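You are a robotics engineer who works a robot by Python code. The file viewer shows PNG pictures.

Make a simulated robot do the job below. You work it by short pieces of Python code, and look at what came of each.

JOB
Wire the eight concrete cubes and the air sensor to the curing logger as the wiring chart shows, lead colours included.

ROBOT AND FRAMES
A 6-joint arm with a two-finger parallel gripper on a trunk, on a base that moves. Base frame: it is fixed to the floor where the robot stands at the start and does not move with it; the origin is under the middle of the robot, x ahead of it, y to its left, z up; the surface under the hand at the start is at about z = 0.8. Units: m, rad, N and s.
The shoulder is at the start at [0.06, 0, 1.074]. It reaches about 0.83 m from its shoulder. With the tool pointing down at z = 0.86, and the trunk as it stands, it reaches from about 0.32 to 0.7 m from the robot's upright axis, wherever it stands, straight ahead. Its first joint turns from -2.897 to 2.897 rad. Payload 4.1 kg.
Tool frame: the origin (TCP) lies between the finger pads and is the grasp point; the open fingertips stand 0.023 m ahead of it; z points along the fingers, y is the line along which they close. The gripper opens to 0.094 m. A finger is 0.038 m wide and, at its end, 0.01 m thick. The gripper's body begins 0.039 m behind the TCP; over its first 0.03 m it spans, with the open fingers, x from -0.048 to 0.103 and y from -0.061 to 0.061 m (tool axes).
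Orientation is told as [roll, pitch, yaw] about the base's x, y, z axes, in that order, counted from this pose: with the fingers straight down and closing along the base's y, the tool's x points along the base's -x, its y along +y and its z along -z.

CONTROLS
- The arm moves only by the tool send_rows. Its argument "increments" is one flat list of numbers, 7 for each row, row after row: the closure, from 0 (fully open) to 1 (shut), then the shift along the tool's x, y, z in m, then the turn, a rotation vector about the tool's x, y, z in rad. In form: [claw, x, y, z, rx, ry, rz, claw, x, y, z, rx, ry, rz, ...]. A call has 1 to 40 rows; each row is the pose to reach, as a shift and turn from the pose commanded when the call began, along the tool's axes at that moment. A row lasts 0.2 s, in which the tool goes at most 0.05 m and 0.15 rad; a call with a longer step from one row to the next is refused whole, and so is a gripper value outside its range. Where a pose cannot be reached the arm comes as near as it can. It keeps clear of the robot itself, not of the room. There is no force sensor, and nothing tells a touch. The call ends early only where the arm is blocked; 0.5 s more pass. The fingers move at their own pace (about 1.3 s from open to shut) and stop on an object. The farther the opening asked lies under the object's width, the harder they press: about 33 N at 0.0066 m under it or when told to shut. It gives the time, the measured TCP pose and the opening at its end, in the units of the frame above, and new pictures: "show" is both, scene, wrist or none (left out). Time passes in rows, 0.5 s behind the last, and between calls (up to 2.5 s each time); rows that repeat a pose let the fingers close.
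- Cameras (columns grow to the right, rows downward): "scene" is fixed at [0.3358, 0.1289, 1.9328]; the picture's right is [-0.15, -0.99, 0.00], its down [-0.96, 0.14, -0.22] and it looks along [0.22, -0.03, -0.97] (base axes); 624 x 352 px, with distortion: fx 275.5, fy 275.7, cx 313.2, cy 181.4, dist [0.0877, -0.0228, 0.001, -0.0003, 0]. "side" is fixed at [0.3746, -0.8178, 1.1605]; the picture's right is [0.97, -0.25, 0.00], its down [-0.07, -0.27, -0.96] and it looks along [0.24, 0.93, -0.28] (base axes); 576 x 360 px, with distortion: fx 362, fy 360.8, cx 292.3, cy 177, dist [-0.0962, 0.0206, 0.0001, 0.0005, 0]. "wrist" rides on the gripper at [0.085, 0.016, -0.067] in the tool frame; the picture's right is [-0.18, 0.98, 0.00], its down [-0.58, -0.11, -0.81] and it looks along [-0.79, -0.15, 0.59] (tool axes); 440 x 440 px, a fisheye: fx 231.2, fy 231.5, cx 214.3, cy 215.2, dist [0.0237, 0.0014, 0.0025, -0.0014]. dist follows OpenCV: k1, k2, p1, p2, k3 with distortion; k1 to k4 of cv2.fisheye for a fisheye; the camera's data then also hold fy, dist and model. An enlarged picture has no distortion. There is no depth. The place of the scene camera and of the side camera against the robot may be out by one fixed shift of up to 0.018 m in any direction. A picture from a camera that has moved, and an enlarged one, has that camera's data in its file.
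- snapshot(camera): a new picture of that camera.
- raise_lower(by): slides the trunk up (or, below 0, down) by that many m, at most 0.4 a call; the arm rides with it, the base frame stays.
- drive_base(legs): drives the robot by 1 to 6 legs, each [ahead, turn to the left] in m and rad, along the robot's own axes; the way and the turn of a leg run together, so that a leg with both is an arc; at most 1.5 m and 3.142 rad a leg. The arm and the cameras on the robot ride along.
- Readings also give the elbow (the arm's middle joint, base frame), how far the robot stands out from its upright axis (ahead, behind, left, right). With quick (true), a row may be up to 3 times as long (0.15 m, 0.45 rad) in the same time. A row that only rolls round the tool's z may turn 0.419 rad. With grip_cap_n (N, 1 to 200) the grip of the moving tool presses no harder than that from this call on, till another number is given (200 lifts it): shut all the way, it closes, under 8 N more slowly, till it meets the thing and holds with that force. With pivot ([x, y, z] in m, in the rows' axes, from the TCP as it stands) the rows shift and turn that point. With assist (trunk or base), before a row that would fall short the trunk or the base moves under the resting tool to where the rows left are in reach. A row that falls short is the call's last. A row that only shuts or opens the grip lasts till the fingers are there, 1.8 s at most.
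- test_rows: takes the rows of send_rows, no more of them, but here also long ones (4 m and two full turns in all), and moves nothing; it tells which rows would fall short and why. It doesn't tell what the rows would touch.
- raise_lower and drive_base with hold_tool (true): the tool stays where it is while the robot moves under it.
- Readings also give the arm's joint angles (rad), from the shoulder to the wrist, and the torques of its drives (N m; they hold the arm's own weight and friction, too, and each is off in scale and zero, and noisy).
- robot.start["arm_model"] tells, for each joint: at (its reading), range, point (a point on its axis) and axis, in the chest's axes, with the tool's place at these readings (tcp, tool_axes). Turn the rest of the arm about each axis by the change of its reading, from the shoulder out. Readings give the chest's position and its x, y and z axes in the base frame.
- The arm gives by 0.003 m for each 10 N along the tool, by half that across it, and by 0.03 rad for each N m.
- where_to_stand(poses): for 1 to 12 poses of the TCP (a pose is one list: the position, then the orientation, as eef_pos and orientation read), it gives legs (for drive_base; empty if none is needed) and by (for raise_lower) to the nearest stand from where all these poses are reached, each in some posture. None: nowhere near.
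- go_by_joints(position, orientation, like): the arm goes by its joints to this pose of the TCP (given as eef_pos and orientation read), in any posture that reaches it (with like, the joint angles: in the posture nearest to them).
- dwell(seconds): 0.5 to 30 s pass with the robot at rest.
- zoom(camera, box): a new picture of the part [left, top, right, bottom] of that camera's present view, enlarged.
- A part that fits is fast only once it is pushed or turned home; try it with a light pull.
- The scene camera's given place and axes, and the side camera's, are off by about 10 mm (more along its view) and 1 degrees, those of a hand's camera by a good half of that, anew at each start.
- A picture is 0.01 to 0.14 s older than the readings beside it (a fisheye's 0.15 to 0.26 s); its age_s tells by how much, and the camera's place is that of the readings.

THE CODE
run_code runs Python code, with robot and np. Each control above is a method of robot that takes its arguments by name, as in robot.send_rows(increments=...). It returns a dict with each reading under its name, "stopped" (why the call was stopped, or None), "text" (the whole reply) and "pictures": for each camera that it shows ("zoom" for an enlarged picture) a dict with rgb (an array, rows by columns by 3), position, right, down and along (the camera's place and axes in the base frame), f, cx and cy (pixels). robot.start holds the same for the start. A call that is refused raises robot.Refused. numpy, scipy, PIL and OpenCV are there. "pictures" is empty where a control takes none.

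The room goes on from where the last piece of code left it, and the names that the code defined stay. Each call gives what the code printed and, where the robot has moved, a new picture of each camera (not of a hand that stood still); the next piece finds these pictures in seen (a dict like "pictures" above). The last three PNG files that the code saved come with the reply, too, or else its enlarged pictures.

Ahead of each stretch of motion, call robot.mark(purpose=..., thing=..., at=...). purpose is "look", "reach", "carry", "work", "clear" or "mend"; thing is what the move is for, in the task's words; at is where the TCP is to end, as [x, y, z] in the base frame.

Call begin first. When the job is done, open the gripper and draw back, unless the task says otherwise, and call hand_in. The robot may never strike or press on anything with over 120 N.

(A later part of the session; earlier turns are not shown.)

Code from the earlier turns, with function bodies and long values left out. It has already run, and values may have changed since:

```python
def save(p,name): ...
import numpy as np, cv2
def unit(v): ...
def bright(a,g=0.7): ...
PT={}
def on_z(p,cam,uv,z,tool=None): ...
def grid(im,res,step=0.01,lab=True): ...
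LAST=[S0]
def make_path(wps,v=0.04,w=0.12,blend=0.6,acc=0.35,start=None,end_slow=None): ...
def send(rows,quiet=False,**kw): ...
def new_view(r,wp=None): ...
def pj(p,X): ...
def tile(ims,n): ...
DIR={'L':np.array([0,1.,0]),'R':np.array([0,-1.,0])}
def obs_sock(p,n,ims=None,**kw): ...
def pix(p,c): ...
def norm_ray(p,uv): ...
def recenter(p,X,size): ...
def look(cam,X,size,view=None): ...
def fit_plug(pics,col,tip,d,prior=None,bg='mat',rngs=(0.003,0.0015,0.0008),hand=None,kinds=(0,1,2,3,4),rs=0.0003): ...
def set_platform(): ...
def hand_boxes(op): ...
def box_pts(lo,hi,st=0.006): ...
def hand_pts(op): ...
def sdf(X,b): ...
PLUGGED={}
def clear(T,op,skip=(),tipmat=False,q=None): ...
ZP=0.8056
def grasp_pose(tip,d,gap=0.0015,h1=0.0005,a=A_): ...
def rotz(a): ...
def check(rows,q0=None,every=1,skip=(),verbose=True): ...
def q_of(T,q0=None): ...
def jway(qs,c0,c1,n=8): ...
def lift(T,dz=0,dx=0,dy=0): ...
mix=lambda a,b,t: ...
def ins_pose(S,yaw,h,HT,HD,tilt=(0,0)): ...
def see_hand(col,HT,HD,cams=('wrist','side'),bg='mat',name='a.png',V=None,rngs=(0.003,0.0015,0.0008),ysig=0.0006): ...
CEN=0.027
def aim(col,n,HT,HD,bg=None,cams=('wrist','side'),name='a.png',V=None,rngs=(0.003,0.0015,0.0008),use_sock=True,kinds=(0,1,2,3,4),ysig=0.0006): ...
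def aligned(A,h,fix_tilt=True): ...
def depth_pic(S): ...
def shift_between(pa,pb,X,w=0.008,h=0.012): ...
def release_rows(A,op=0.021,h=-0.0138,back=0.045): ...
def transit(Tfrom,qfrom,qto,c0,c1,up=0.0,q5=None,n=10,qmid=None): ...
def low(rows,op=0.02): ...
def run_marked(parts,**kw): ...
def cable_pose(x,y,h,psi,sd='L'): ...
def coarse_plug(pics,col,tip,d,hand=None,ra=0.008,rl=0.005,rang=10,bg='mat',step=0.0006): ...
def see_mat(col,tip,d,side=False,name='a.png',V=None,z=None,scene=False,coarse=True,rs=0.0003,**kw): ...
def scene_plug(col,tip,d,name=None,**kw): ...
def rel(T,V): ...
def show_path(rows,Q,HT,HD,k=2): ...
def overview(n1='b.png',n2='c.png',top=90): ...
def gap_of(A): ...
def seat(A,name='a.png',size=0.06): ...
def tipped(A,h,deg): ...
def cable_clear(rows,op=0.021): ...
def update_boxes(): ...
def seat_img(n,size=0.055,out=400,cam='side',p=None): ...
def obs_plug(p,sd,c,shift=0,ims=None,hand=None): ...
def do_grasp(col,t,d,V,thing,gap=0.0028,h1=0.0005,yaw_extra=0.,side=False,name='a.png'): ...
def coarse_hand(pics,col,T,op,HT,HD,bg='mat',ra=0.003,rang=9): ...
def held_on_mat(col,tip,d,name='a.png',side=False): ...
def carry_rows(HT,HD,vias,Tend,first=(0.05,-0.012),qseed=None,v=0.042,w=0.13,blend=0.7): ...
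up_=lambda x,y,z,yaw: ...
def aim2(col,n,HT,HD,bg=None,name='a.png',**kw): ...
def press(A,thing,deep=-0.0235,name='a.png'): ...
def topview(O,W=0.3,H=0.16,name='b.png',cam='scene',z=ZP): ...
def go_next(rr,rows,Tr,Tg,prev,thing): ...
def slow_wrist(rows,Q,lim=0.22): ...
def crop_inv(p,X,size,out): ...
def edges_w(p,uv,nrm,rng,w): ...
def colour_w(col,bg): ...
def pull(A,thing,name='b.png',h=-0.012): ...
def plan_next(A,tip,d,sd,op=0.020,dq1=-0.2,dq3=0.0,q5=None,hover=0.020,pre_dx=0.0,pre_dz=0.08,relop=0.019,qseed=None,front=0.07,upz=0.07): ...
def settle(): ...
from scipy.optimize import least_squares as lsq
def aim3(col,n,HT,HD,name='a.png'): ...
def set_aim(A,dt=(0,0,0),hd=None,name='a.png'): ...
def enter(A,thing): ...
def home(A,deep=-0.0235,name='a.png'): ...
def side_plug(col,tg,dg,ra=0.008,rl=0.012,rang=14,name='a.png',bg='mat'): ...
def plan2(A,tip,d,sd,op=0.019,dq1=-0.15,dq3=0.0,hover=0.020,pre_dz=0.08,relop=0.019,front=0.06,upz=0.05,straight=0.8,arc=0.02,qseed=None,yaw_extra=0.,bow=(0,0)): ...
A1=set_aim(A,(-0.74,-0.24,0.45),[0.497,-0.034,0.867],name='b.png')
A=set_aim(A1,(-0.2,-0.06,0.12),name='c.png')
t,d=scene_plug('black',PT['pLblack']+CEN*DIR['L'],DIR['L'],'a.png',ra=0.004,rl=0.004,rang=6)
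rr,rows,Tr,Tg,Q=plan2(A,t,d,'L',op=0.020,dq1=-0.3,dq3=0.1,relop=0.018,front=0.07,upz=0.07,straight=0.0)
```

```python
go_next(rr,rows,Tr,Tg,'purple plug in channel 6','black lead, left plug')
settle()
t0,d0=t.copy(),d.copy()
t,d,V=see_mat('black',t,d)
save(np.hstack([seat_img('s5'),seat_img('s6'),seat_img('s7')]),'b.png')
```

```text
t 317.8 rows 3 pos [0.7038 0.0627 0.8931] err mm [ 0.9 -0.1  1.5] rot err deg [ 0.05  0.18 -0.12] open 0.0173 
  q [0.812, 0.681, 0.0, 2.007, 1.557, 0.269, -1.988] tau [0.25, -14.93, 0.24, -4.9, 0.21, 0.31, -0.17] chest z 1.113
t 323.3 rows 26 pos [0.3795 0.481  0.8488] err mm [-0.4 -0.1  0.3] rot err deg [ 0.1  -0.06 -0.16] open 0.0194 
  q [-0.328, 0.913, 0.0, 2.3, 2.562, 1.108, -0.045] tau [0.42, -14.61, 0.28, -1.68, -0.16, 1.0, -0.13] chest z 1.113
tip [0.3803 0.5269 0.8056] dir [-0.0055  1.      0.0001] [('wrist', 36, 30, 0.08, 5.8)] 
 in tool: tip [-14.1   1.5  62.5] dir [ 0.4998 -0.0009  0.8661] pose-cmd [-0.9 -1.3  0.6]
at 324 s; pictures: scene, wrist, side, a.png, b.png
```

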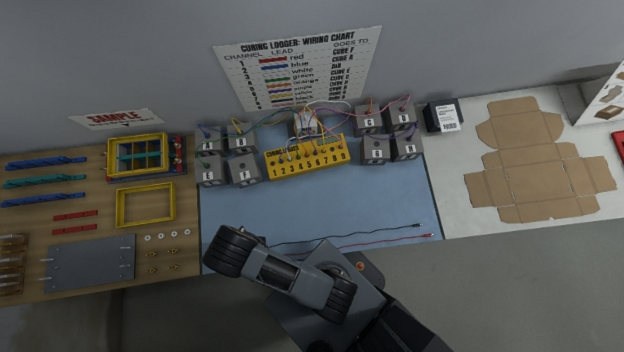

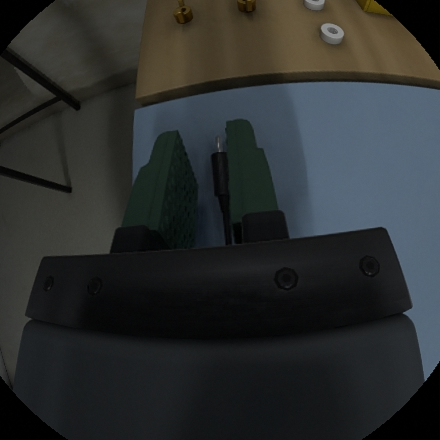

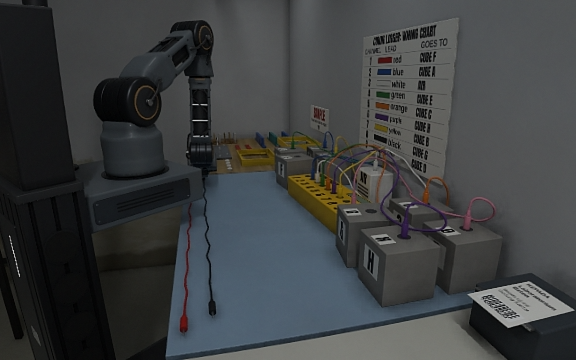

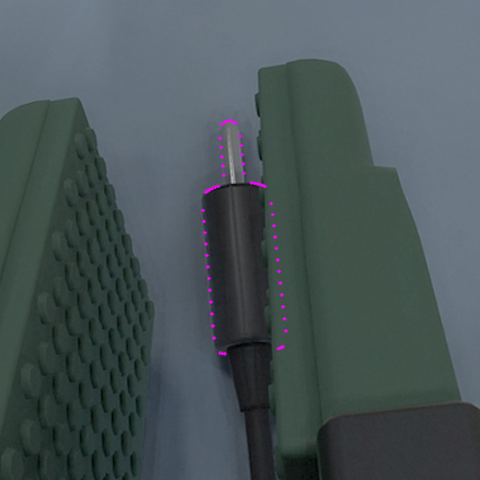

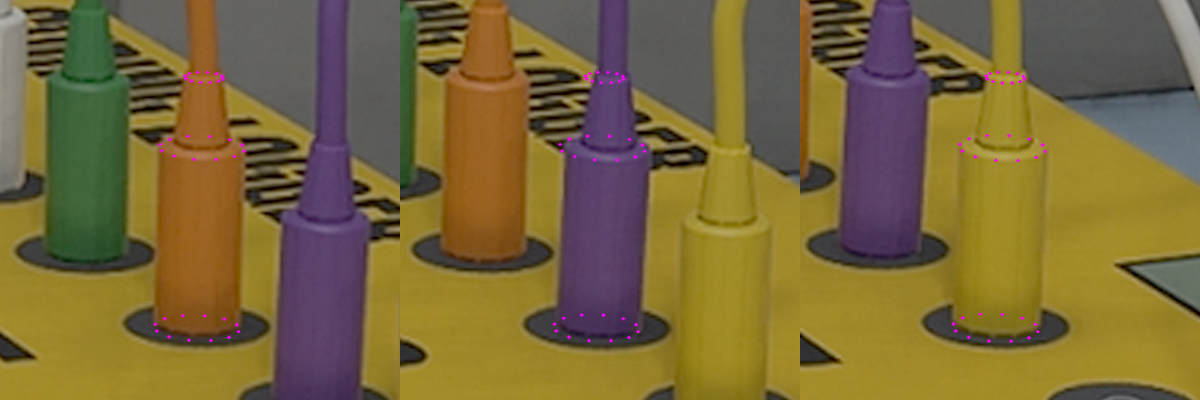

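```python
HT,HD=do_grasp('black',t,d,V,'black lead, left plug',gap=0.003)
HD0=unit([0.5,0.5*HD[1],0.866])
Th=ins_pose(PT['sG'],0.35,0.012,HT,HD0)
print(clear(ins_pose(PT['sG'],0.35,-0.014,HT,HD0),0.02,skip=['sG']))
rows,Q=carry_rows(HT,HD0,[(0.2,0.12,-0.04),up_(0.59,0.13,1.11,0.3),up_(0.62,-0.04,1.09,0.35),up_(0.69,-0.16,1.03,0.35)],Th,first=(0.05,0.005))
show_path(rows,Q,HT,HD0,2); print(len(rows),np.abs(np.diff(Q,axis=0)).max(0).round(2))
```

```text
clear [(10.4, 'mat', 'sidebox'), (55.0, 'mat', 'wrist'), (83.2, 'platform', 'wrist')]
t 325.7 rows 6 pos [0.3805 0.4813 0.8294] err mm [-0.7 -0.1  1.4] rot err deg [ 0.22 -0.11 -0.01] open 0.0104 
  q [-0.325, 0.984, 0.0, 2.258, 2.567, 1.133, -0.065] tau [0.29, -14.35, 0.56, -1.34, -0.09, 1.01, -0.1] chest z 1.1129
[('wrist', 21, 14, 0.16, 5.91)] in tool: tip [ 3.3  1.2 52.2] dir [0.4964 0.0354 0.8674] gap 3.1 pose-cmd [-0.4 -0.9  0.7]
[(3.3, 'G', 'tip+'), (45.2, 'H', 'fin-'), (65.4, 'C', 'tip-')]
rows 36 step 0.043 0.133 max dq [0.14 0.13 0.11 0.18 0.05 0.22] limit margin [1.54 1.08 0.24 0.3  0.87 1.35] min|q5| 0.62 clear (29.4, 'G', 'tip+', 35) q end [ 1.31  0.71  0.    1.66  0.8   0.62 -1.65]
[0.382 0.528 0.807] [0.01 1.   0.  ] [-0.33  0.98  0.    2.26  2.57  1.13 -0.06]
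[0.39  0.529 0.85 ] [0.01 1.   0.01] [-0.3   0.83  0.    2.32  2.51  1.06 -0.  ]
[0.425 0.525 0.918] [-0.07  1.    0.04] [-0.17  0.62  0.    2.32  2.22  0.96  0.14]
[0.461 0.495 0.972] [-0.21  0.98 -0.01] [-0.01  0.44  0.    2.31  1.87  0.88  0.2 ]
[0.487 0.455 1.001] [-0.31  0.94 -0.13] [0.1  0.3  0.   2.3  1.59 0.83 0.18]
[0.508 0.413 1.019] [-0.37  0.88 -0.28] [0.19 0.19 0.   2.3  1.36 0.79 0.13]
[0.528 0.369 1.033] [-0.38  0.8  -0.45] [0.28 0.1  0.   2.3  1.14 0.76 0.06]
[0.545 0.323 1.045] [-0.36  0.69 -0.62] [ 0.35  0.    0.    2.3   0.93  0.73 -0.02]
[0.561 0.274 1.058] [-0.3   0.55 -0.78] [ 0.42 -0.08  0.    2.31  0.74  0.7  -0.11]
[0.574 0.225 1.073] [-0.21  0.38 -0.9 ] [ 0.49 -0.16  0.    2.31  0.55  0.68 -0.21]
[0.583 0.175 1.091] [-0.11  0.19 -0.98] [ 0.56 -0.24  0.    2.31  0.36  0.66 -0.3 ]
[0.592 0.119 1.106] [-0.01  0.02 -1.  ] [ 0.68 -0.29  0.    2.32  0.28  0.64 -0.51]
[0.606 0.04  1.099] [-0.  0. -1.] [ 0.95 -0.19  0.    2.26  0.46  0.69 -0.94]
[ 0.624 -0.04   1.086] [ 0. -0. -1.] [ 1.17 -0.01  0.    2.12  0.57  0.75 -1.24]
[ 0.66  -0.109  1.055] [-0. -0. -1.] [ 1.27  0.23  0.    1.92  0.62  0.77 -1.39]
[ 0.695 -0.161  1.008] [ 0.  0. -1.] [ 1.32  0.47  0.    1.73  0.66  0.75 -1.47]
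[ 0.713 -0.174  0.94 ] [ 0.  0. -1.] [ 1.32  0.65  0.    1.67  0.75  0.66 -1.58]
[ 0.715 -0.175  0.913] [ 0.  0. -1.] [ 1.31  0.7   0.    1.66  0.79  0.63 -1.64]
36 [0.14 0.13 0.   0.11 0.18 0.05 0.22]
at 326 s; pictures: scene, wrist, side, a.png
```

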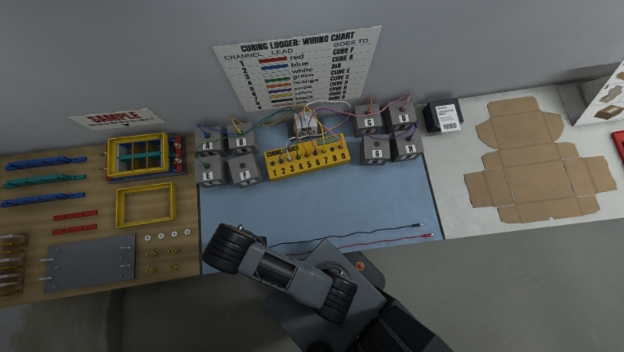

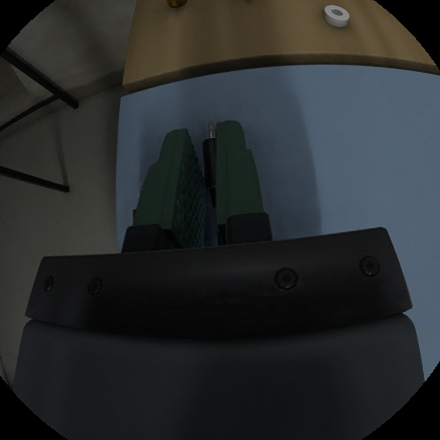

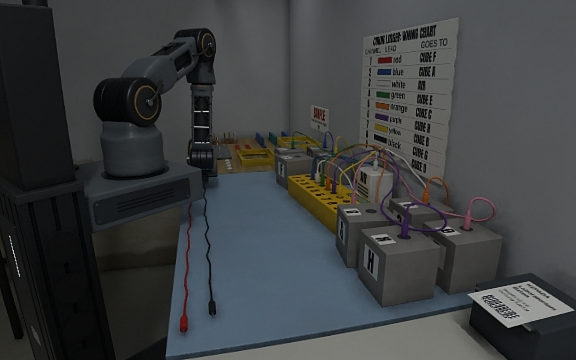

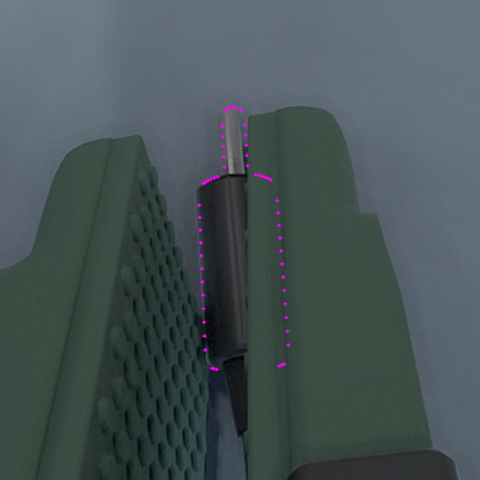

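```python
robot.mark(purpose='carry',thing='black plug to cube G',at=list(map(float,Th[0])))
send(rows); settle()
HT=HT*[1,0.5,1]; HD=HD0
A=aim3('black','sG',HT,HD)
overview()
```

```text
t 334.0 rows 36 pos [ 0.6947 -0.1818  0.96  ] err mm [1.8 1.2 1.4] rot err deg [ 0.24 -0.   -0.11] open 0.0102 
  q [1.318, 0.707, 0.0, 1.656, 0.791, 0.63, -1.639] tau [-0.18, -17.64, 0.48, -6.75, 0.34, -0.06, -0.1] chest z 1.1129
socket n 72 r 12.09 rms 0.07 view shift [-0.4 -0.6 -0.8]
tip-socket mm [ 0.46 -1.21 12.73] dir [ 0.007   0.0073 -0.9999] [('wrist', 21, 18, 0.08, 5.75), ('side', 24, 24, 0.06, 5.75)] 
 in tool: tip [ 3.6  0.7 51.9] dir [0.4916 0.0168 0.8707] pose-cmd [ 0.7 -0.8  0.6]
gap 3.3
at 335 s; pictures: scene, wrist, side, a.png, b.png, c.png
```

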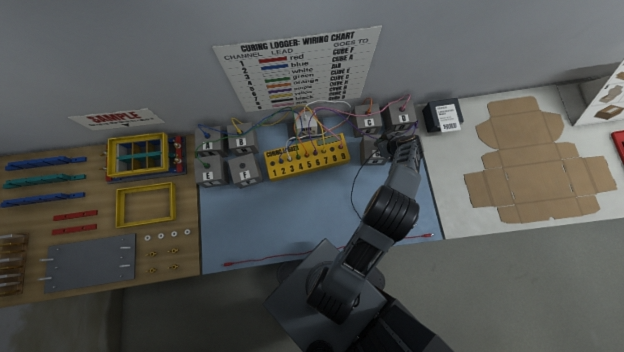

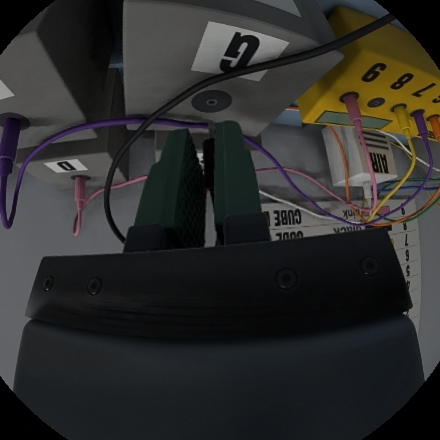

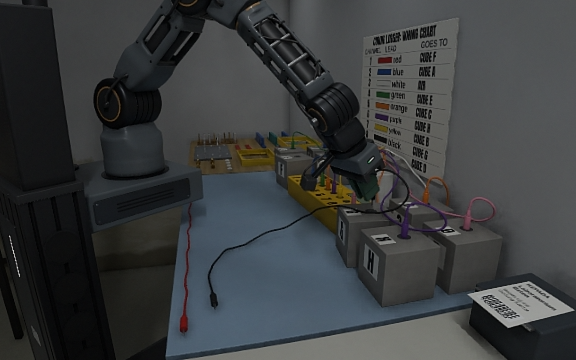

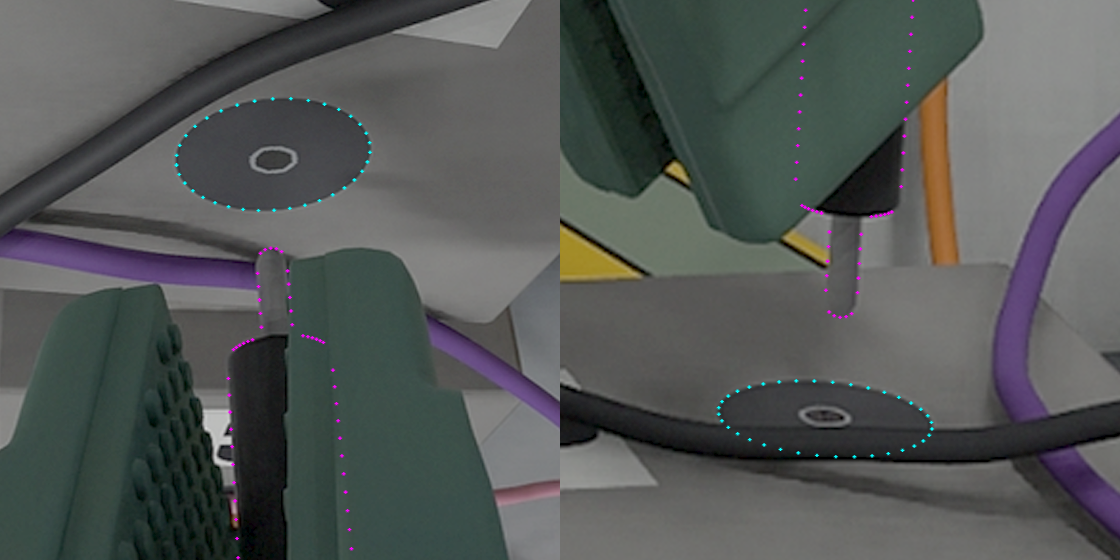

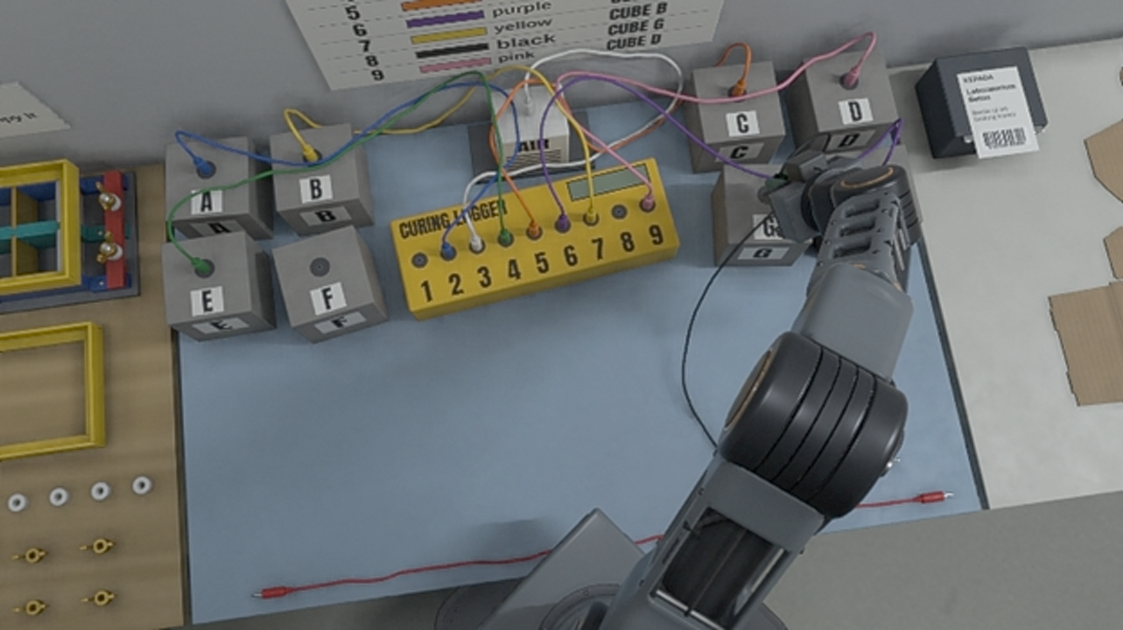

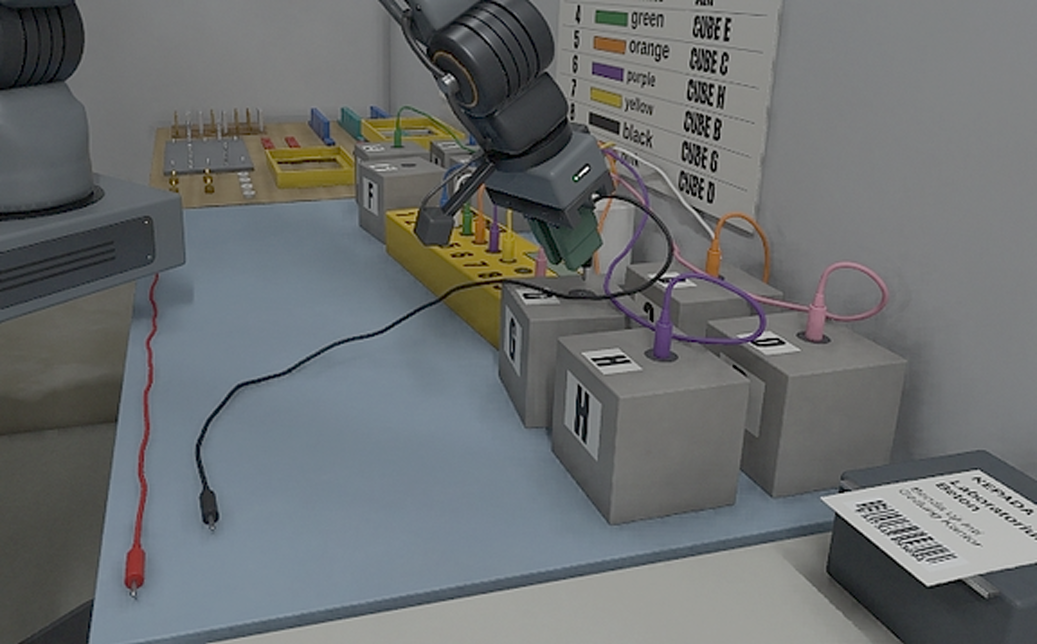

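```python
HT,HD=A['ht'],A['hd']; S=PT['sG']; e=np.array([np.cos(0.85),np.sin(0.85),0])
print(clear(ins_pose(S,0.58,-0.014,HT,HD),0.02,skip=['sG']), q_of(ins_pose(S,0.58,-0.014,HT,HD)).round(2))
Th=ins_pose(S,0.58,0.010,HT,HD)
rows=make_path([(*ins_pose(S+0.008*e,0.42,0.055,HT,HD),1.0),(*ins_pose(S+0.038*e,0.6,0.06,HT,HD),1.0),(*ins_pose(S+0.040*e,0.62,0.014,HT,HD),1.0,0.7),(*Th,1.0,0.45)],v=0.028,w=0.11,blend=0.5)
Q=check(rows); show_path(rows,Q,HT,HD,1)
robot.mark(purpose='mend',thing='lay the black cable behind the socket of cube G',at=list(map(float,Th[0])))
send(rows); settle()
A=aim3('black','sG',HT,HD)
overview()
```

```text
[(3.4, 'G', 'tip+'), (41.4, 'H', 'fin-'), (60.0, 'sH', 'body')] [ 1.33  0.82  0.    1.54  0.75  0.75 -1.82]
rows 11 step 0.021 0.097 max dq [0.02 0.04 0.06 0.05 0.07 0.04] limit margin [1.53 1.28 0.91 2.07 1.18 1.22] min|q5| 0.63 clear (27.6, 'G', 'tip+', 10) q end [ 1.33  0.77  0.    1.55  0.72  0.78 -1.78]
[ 0.715 -0.175  0.916] [ 0.01  0.   -1.  ] [ 1.31  0.7   0.    1.66  0.78  0.63 -1.64]
[ 0.718 -0.171  0.936] [ 0.  0. -1.] [ 1.31  0.67  0.    1.64  0.73  0.68 -1.6 ]
[ 0.724 -0.164  0.954] [ 0.  0. -1.] [ 1.29  0.66  0.    1.59  0.69  0.75 -1.59]
[ 0.735 -0.152  0.957] [ 0.  0. -1.] [ 1.27  0.68  0.    1.54  0.67  0.81 -1.63]
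[ 0.74  -0.146  0.946] [ 0. -0. -1.] [ 1.26  0.72  0.    1.52  0.67  0.82 -1.67]
[ 0.74  -0.145  0.928] [ 0. -0. -1.] [ 1.26  0.75  0.    1.51  0.69  0.8  -1.7 ]
[ 0.738 -0.148  0.915] [ 0. -0. -1.] [ 1.27  0.78  0.    1.52  0.71  0.79 -1.73]
[ 0.73  -0.157  0.912] [ 0.  0. -1.] [ 1.29  0.78  0.    1.53  0.71  0.78 -1.75]
[ 0.722 -0.166  0.911] [ 0. -0. -1.] [ 1.31  0.77  0.    1.54  0.72  0.78 -1.77]
[ 0.716 -0.173  0.91 ] [ 0.  0. -1.] [ 1.33  0.77  0.    1.55  0.72  0.78 -1.78]
[ 0.715 -0.175  0.91 ] [ 0. -0. -1.] [ 1.33  0.77  0.    1.55  0.72  0.78 -1.78]
t 337.0 rows 11 pos [ 0.697  -0.1872  0.9584] err mm [ 1.2 -0.3  1.7] rot err deg [-0.08  0.15  0.15] open 0.0102 
  q [1.332, 0.77, 0.0, 1.539, 0.71, 0.789, -1.772] tau [0.04, -17.51, 0.35, -7.17, 0.27, 0.14, -0.06] chest z 1.113
socket n 53 r 12.03 rms 0.08 view shift [-0.1  0.  -0.2]
tip-socket mm [ 1.85 -0.56 11.04] dir [-0.0093 -0.0048 -0.9999] [('wrist', 21, 21, 0.08, 5.76), ('side', 14, 13, 0.06, 5.79)] 
 in tool: tip [ 3.3  0.5 52.3] dir [0.4975 0.0147 0.8673] pose-cmd [ 1.7 -0.7  1.4]
gap 3.4
at 338 s; pictures: scene, wrist, side, a.png, b.png, c.png
```

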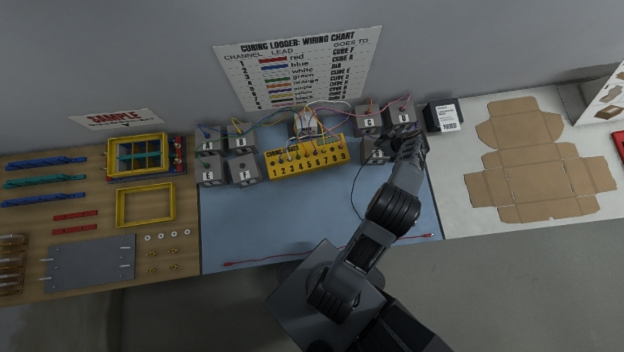

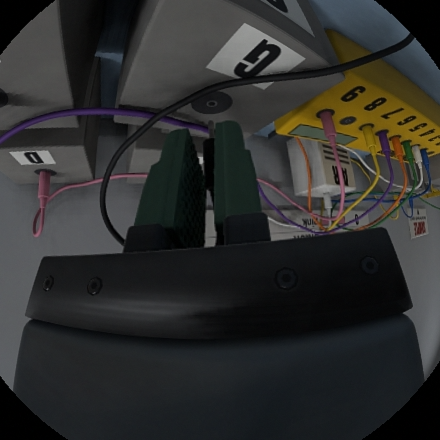

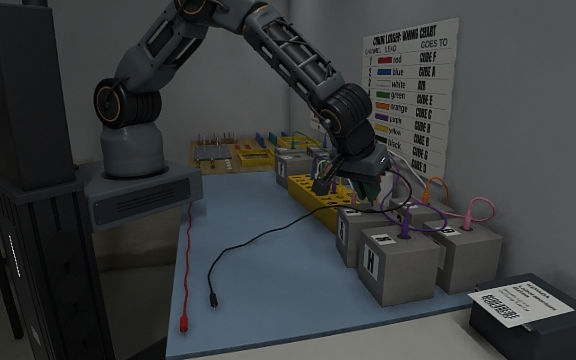

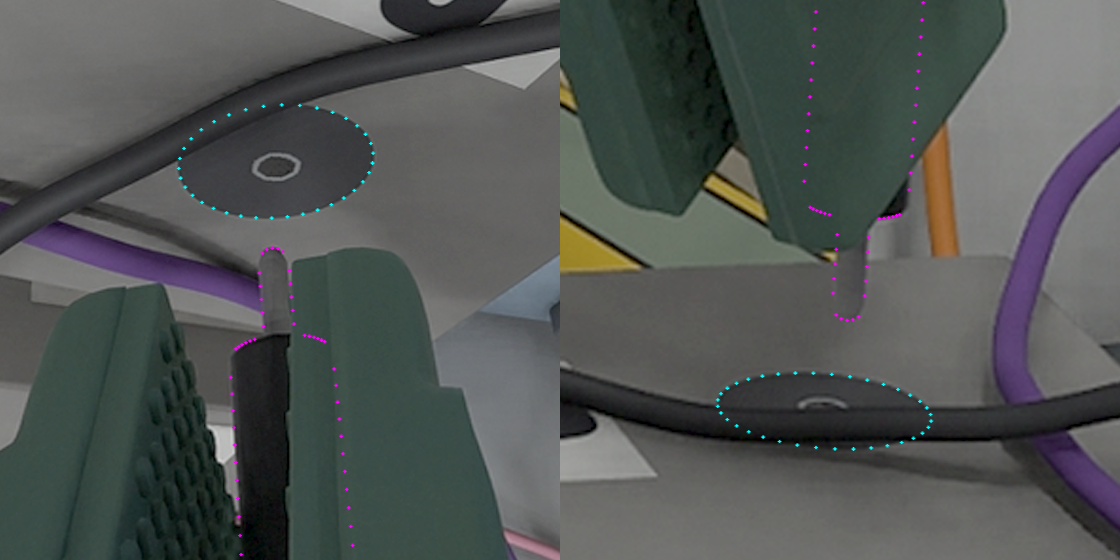

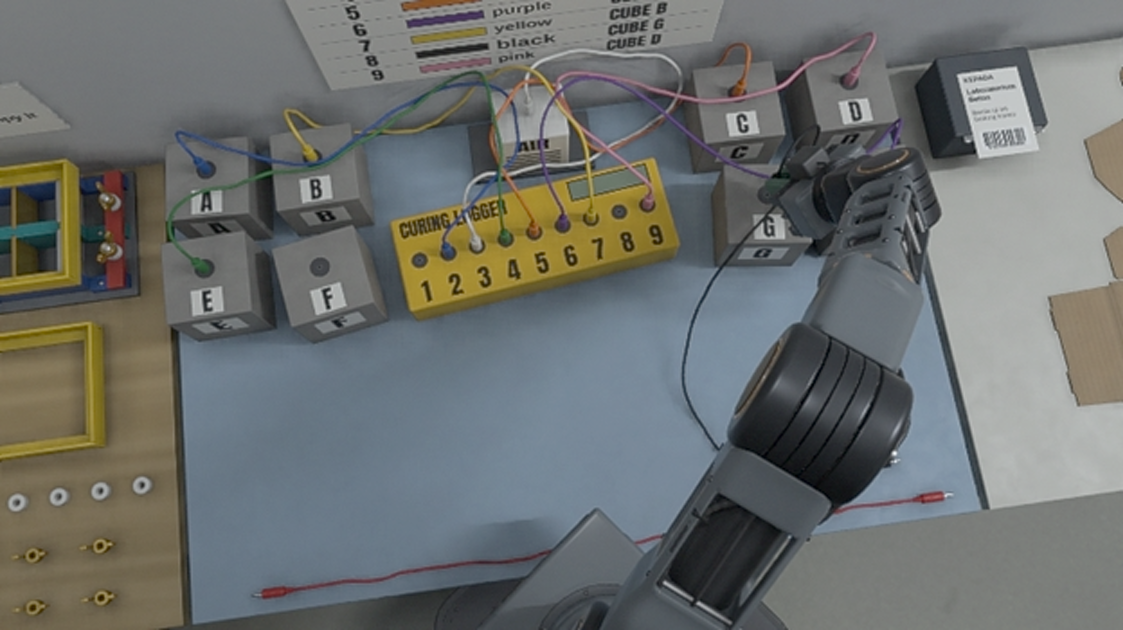

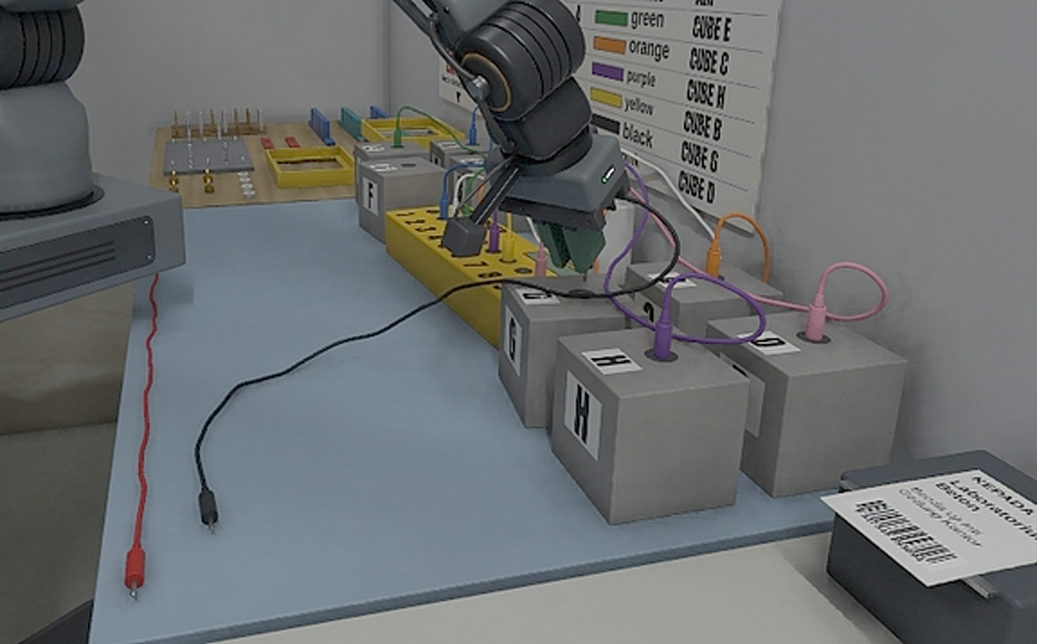

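```python
def cable3d(pw,ps,uw,us,X0):
    ss=np.concatenate([np.linspace(us[i],us[i+1],12) for i in range(len(us)-1)]); out=[]
    for u in uw:
        best=None
        for s_ in ss:
            o=lsq(lambda X:np.r_[pj(pw,X[None])[0]-u,pj(ps,X[None])[0]-s_],X0)
            if best is None or o.cost<best.cost: best=o
        out.append(best.x)
    return np.array(out)
V=A['V']
pw=look('wrist',S+[-0.01,0,0.005],0.09,V); ps=look('side',S+[-0.01,0,0.005],0.06)
def dark_line(p,cols,y0,y1):
    g=p['rgb'].astype(float).sum(2); g=cv2.GaussianBlur(g,(0,0),3); return np.array([(c,y0(c)+np.argmin(g[y0(c):y1(c),c])) for c in cols],float)
print(pw['rgb'].shape,ps['rgb'].shape)
save(np.hstack([cv2.resize(bright(pw['rgb'],0.6),(700,700),interpolation=cv2.INTER_CUBIC),cv2.resize(bright(ps['rgb'],0.6),None,fx=700/ps['rgb'].shape[0],fy=700/ps['rgb'].shape[0],interpolation=cv2.INTER_CUBIC)[:700]]),'a.png')
# view of the cube top plane at cable-centre height, in the hand's yaw frame, from both cameras
ex=rotz(0.58)@np.array([0,-1.,0]); ey=rotz(0.58)@np.array([-1.,0,0]); O=S+[0,0,0.0017]
def pv(p,O,ex,ey,N=700,res=0.00012):
    u,v=np.meshgrid((np.arange(N)-N/2)*res,(np.arange(N)-N/2)*res); X=O+u.reshape(-1,1)*ex+v.reshape(-1,1)*ey; uv=pj(p,X).reshape(N,N,2).astype(np.float32)
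    return grid(bright(cv2.remap(p['rgb'],uv[...,0],uv[...,1],cv2.INTER_CUBIC),0.6),res,0.005)
save(np.hstack([pv(pw,O,ex,ey),pv(ps,O,ex,ey)]),'b.png')
```

```text
(357, 357, 3) (358, 576, 3)
at 338 s; pictures: a.png, b.png
```

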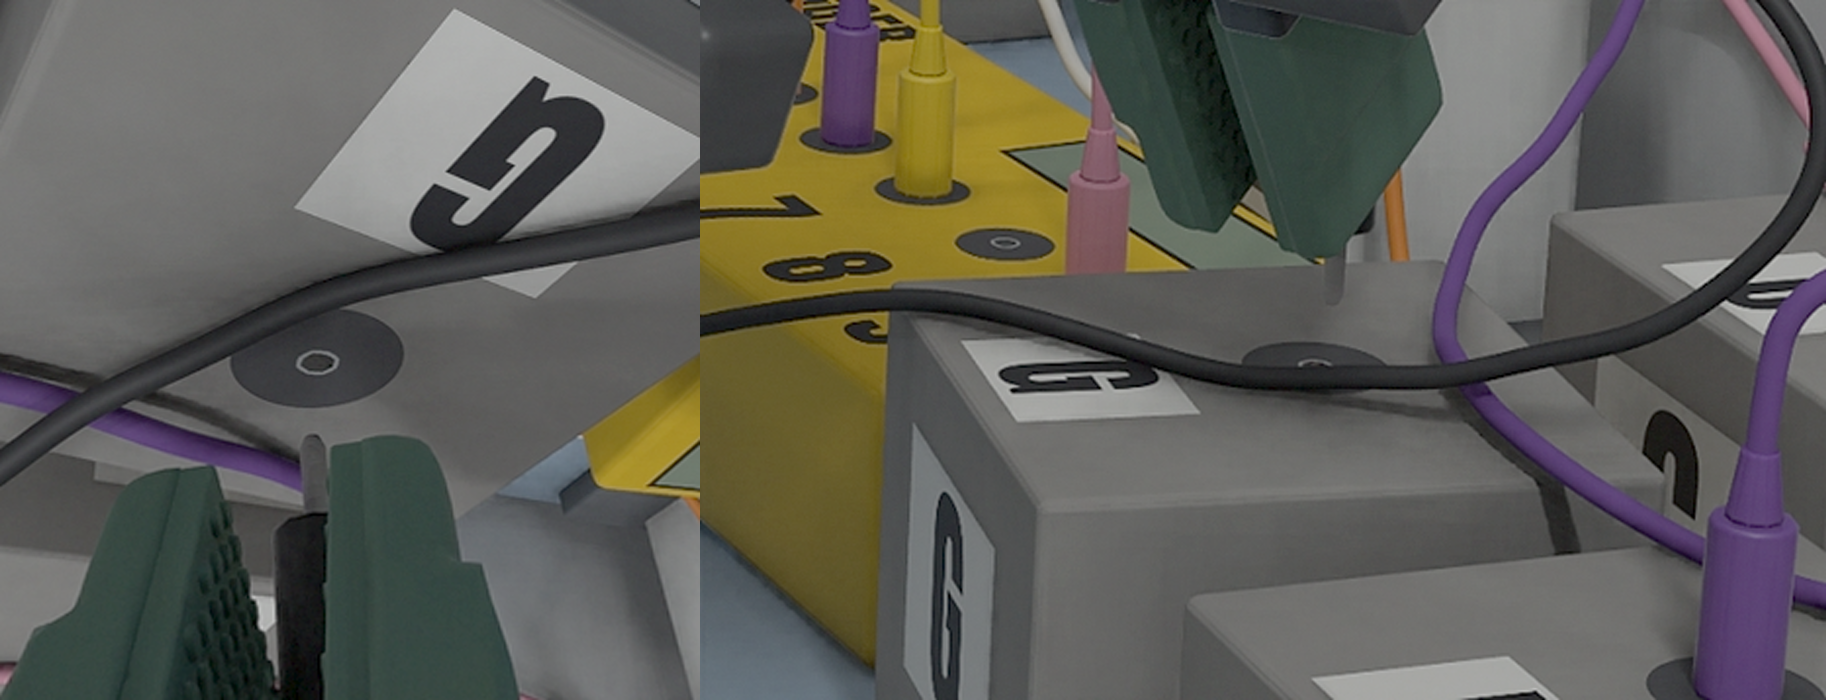

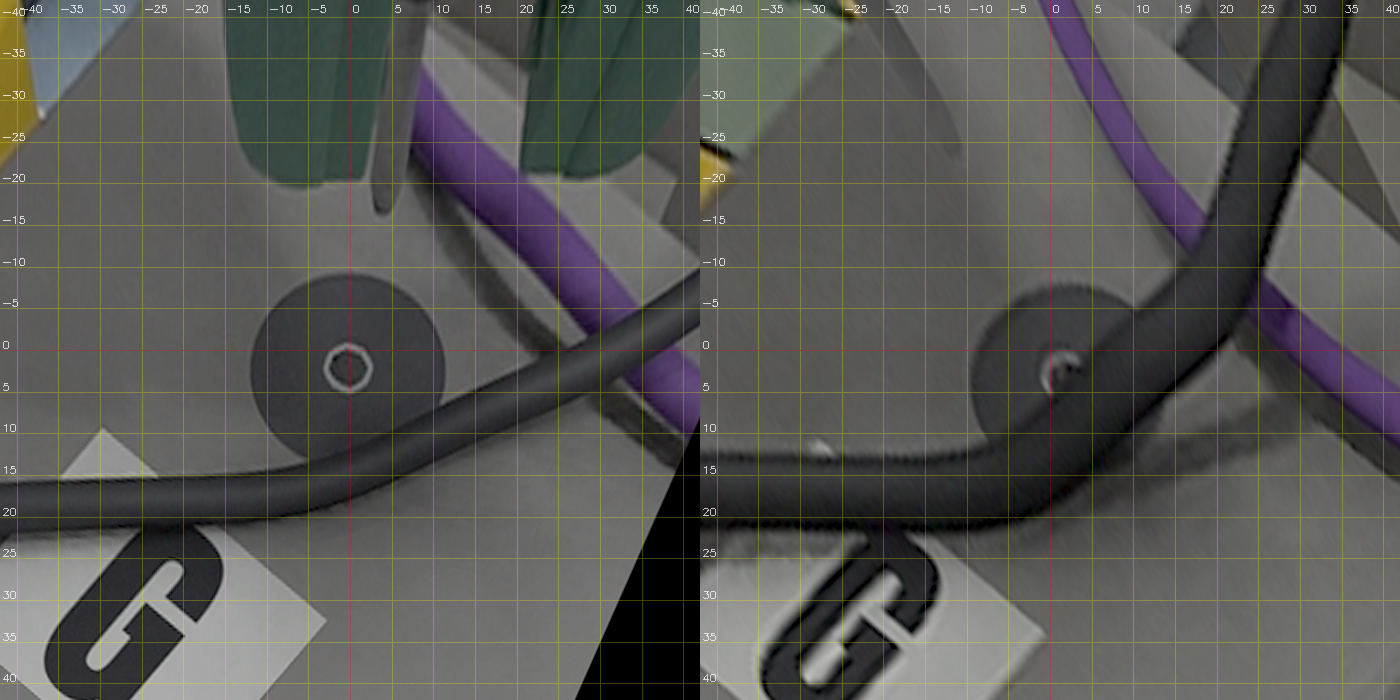

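```python
print(enter(A,'black plug in cube G'))
V2=new_view(LAST[0]); pw=look('wrist',S+[-0.01,0,0.005],0.09,V2); ps=look('side',S+[-0.01,0,0.005],0.06)
save(np.hstack([pv(pw,O,ex,ey),pv(ps,O,ex,ey)]),'b.png')
```

```text
t 339.2 rows 6 pos [ 0.6943 -0.1864  0.9401] err mm [0.8 0.2 1.7] rot err deg [ 0.23 -0.1   0.06] open 0.0098 
  q [1.34, 0.801, 0.0, 1.552, 0.761, 0.764, -1.834] tau [0.36, -16.43, 0.27, -6.28, 0.09, -0.08, -0.08] chest z 1.1129
lag at entry 0.3
tip by hand pose, rel socket [-0.4  0.3 -6.6]
True
at 339 s; pictures: scene, wrist, side, a.png, b.png
```

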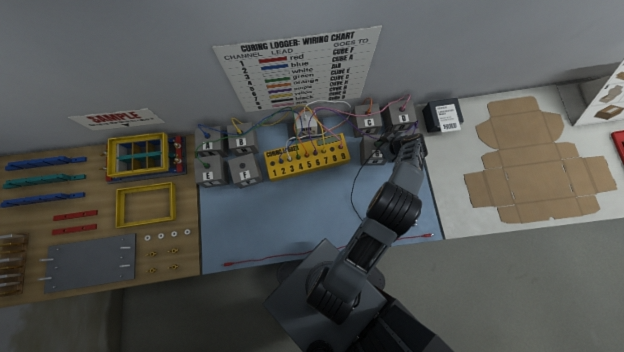

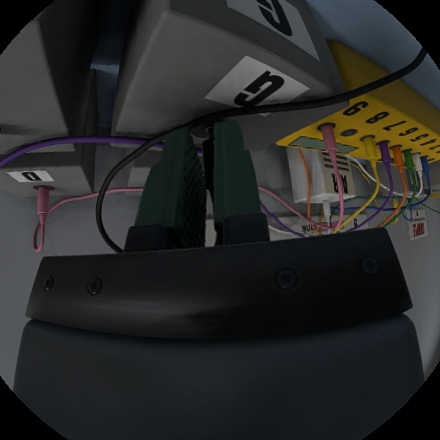

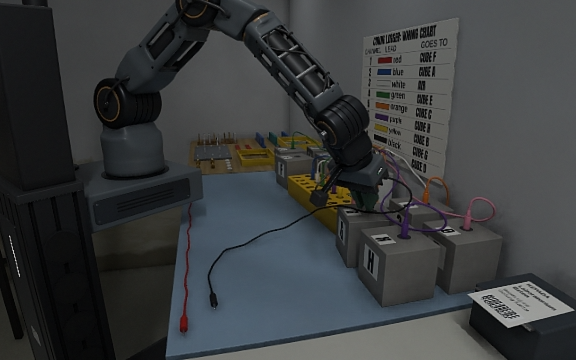

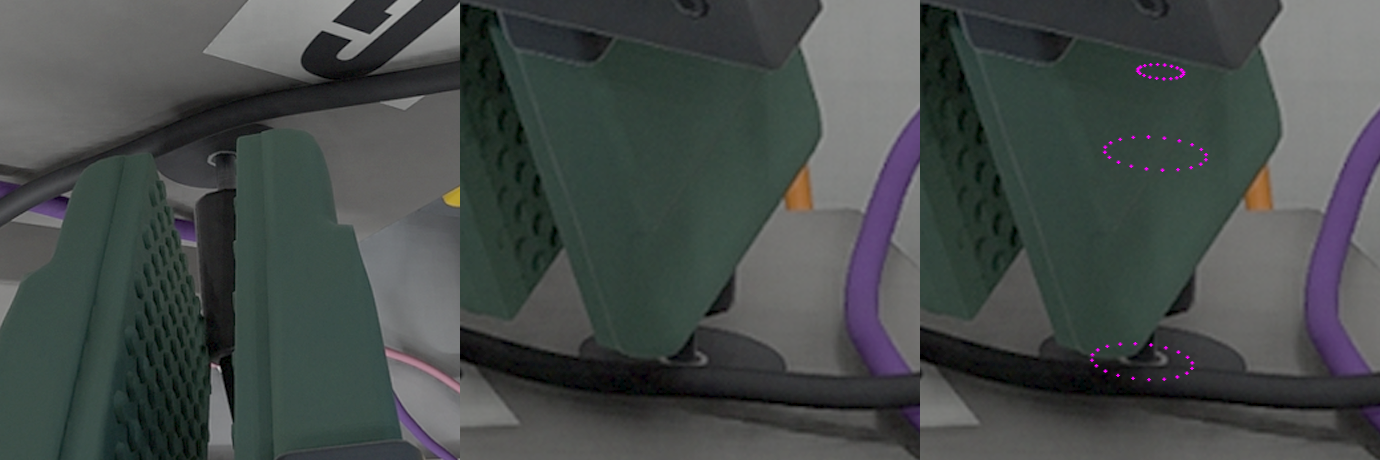

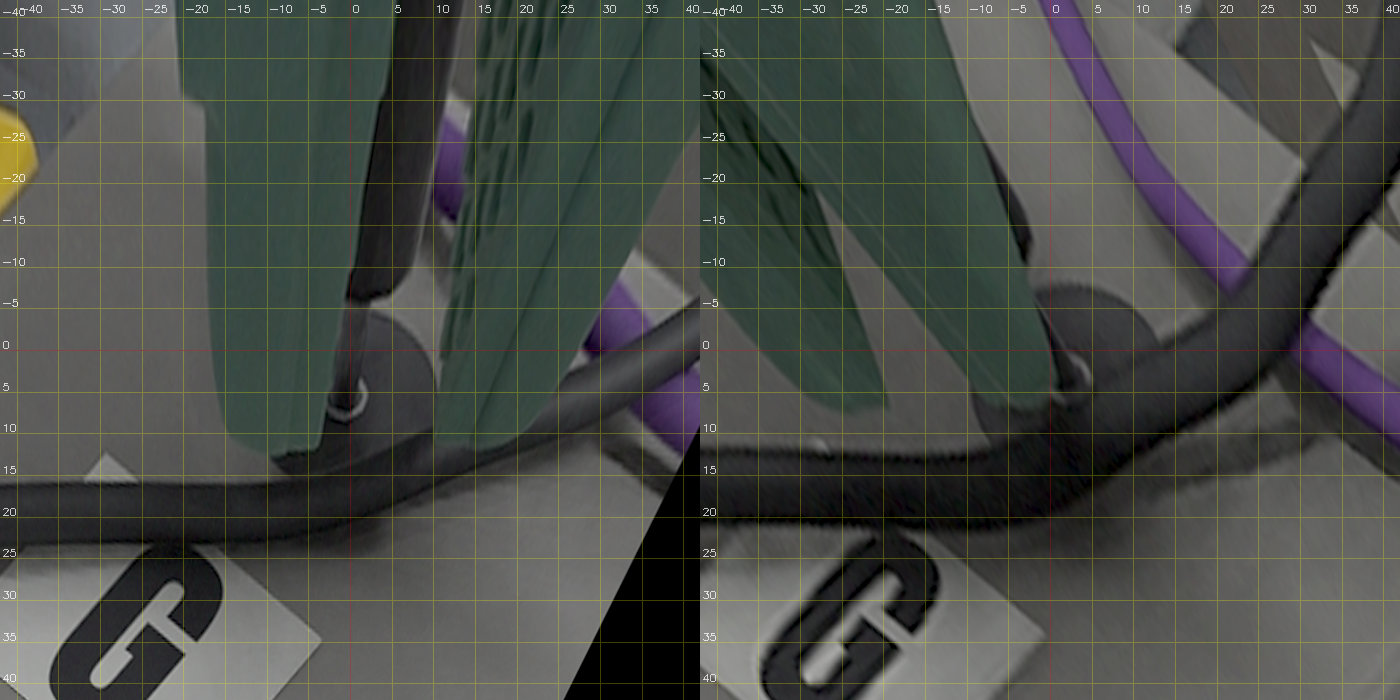

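```python
home(A,-0.023)
pull(A,'black plug in cube G')
```

```text
t 340.2 rows 5 pos [ 0.6916 -0.1864  0.9327] err mm [-1.9  0.2 10.3] rot err deg [ 0.49 -0.75  0.21] open 0.0098 
  q [1.344, 0.822, 0.0, 1.546, 0.789, 0.756, -1.868] tau [1.57, -7.43, 0.5, -2.27, -0.98, -1.02, -0.13] chest z 1.1146
tip by hand pose, rel socket [ -1.7   0.4 -13.5]
t 341.1 rows 4 pos [ 0.6947 -0.186   0.9323] err mm [ 1.2  0.6 -1.1] rot err deg [0.23 0.25 0.18] open 0.0098 
  q [1.339, 0.815, 0.0, 1.548, 0.764, 0.756, -1.84] tau [0.35, -18.9, 0.27, -7.15, 0.2, -0.02, -0.08] chest z 1.1142
tip by hand pose, rel socket [ -0.7   0.5 -14.2]
rose in pull -0.4
at 341 s; pictures: scene, wrist, side, a.png, b.png
```

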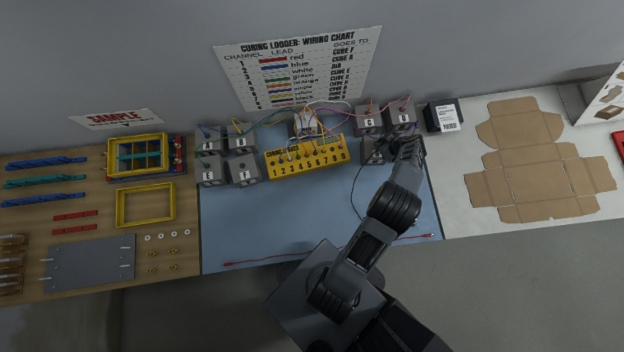

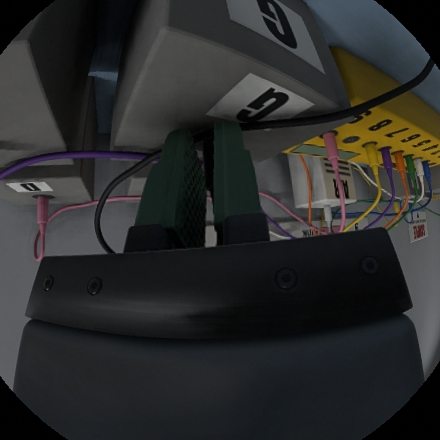

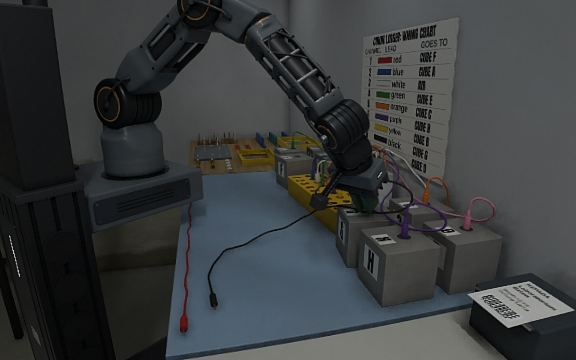

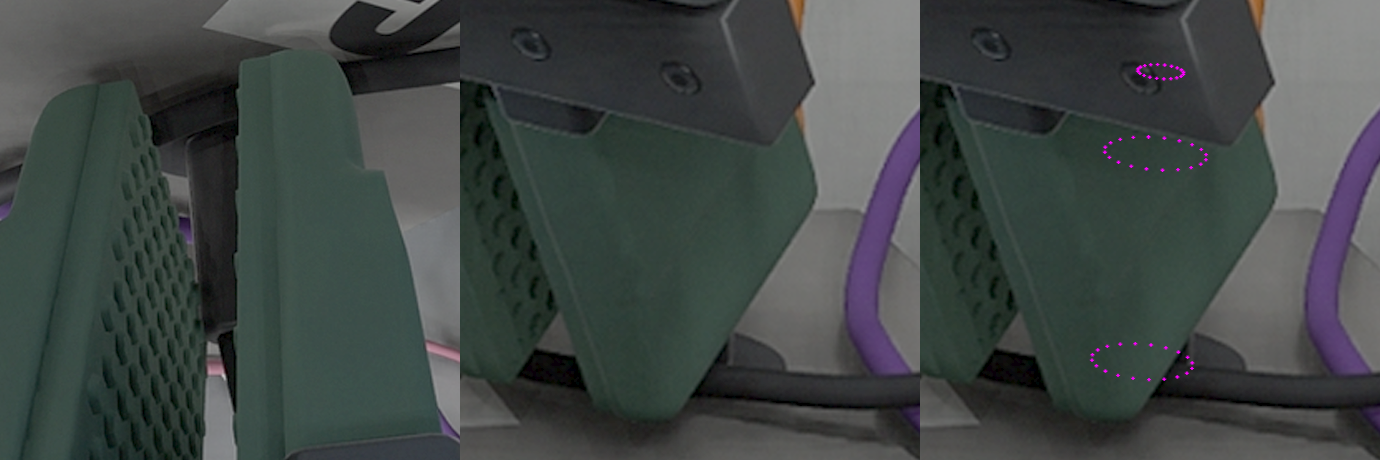

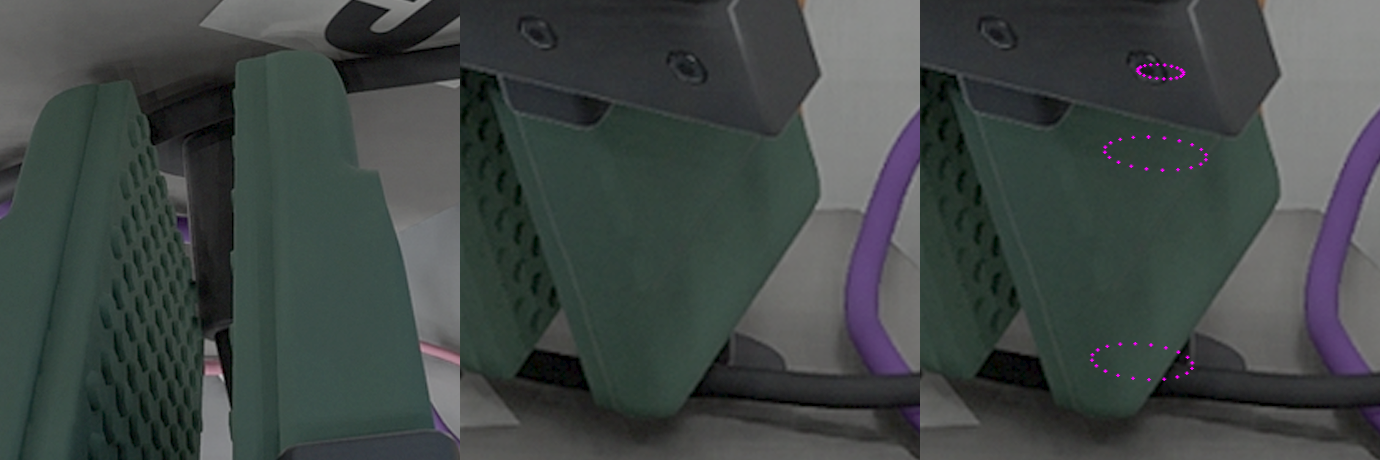

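```python
PLUGGED['sG']='black'
ps=robot.snapshot(camera='side')['pictures']['side']
tg=on_z(ps,'side',np.array([216.0,308.0]),ZP); print(tg)
t,d=side_plug('black',np.array(tg).ravel(),rotz(0.08)@DIR['R'],ra=0.012,rl=0.008,rang=10)
rr,rows,Tr,Tg,Q=plan2(A,t,d,'R',op=0.020,yaw_extra=0.0)
print(len(rr),len(rows),np.abs(np.diff(Q,axis=0)).max(0).round(2))
```

```text
[ 0.3906 -0.2948  0.8056]
[ 0.3888 -0.2991  0.8056] [ 0.062  -0.9981 -0.0004] [('side', 57, 46, 0.06, 5.86)]
rows 24 step 0.031 0.137 max dq [0.07 0.1  0.1  0.26 0.06 0.15] limit margin [1.32 1.14 0.09 0.28 0.81 1.16] min|q5| 0.76 clear (30.4, 'mat', 'sidebox', 23) q end [ 1.55  0.92  0.    2.4  -2.58  1.19  0.11]
final clear [(10.4, 'mat', 'sidebox'), (55.0, 'mat', 'wrist'), (73.1, 'platform', 'wrist')] [ 1.55  0.99  0.    2.36 -2.59  1.22  0.13]
[ 0.6756 -0.1974  0.9614] [ 0.43  0.26 -0.87] [ 1.38  0.74  0.    1.59  0.73  0.8  -1.84]
[ 0.612  -0.2194  0.9768] [ 0.19  0.24 -0.95] [ 1.43  0.67  0.    1.6   0.39  0.94 -1.63]
[ 0.5623 -0.2244  0.9698] [-0.2   0.12 -0.97] [ 1.38  0.68  0.    1.59 -0.05  1.09 -1.35]
[ 0.5135 -0.2327  0.9636] [-0.5  -0.11 -0.86] [ 1.33  0.69  0.    1.68 -0.45  1.17 -1.14]
[ 0.4677 -0.2432  0.9555] [-0.63 -0.43 -0.65] [ 1.28  0.69  0.    1.87 -0.9   1.15 -0.9 ]
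[ 0.4288 -0.2521  0.9415] [-0.47 -0.74 -0.48] [ 1.29  0.67  0.    2.16 -1.46  1.07 -0.54]
[ 0.3977 -0.2543  0.9192] [-0.12 -0.88 -0.47] [ 1.43  0.67  0.    2.42 -2.19  1.05 -0.12]
[ 0.3859 -0.2528  0.8642] [ 0.05 -0.86 -0.5 ] [ 1.55  0.86  0.    2.43 -2.57  1.17  0.09]
3 26 [0.07 0.1  0.   0.1  0.26 0.06 0.15]
at 341 s; pictures: a.png
```

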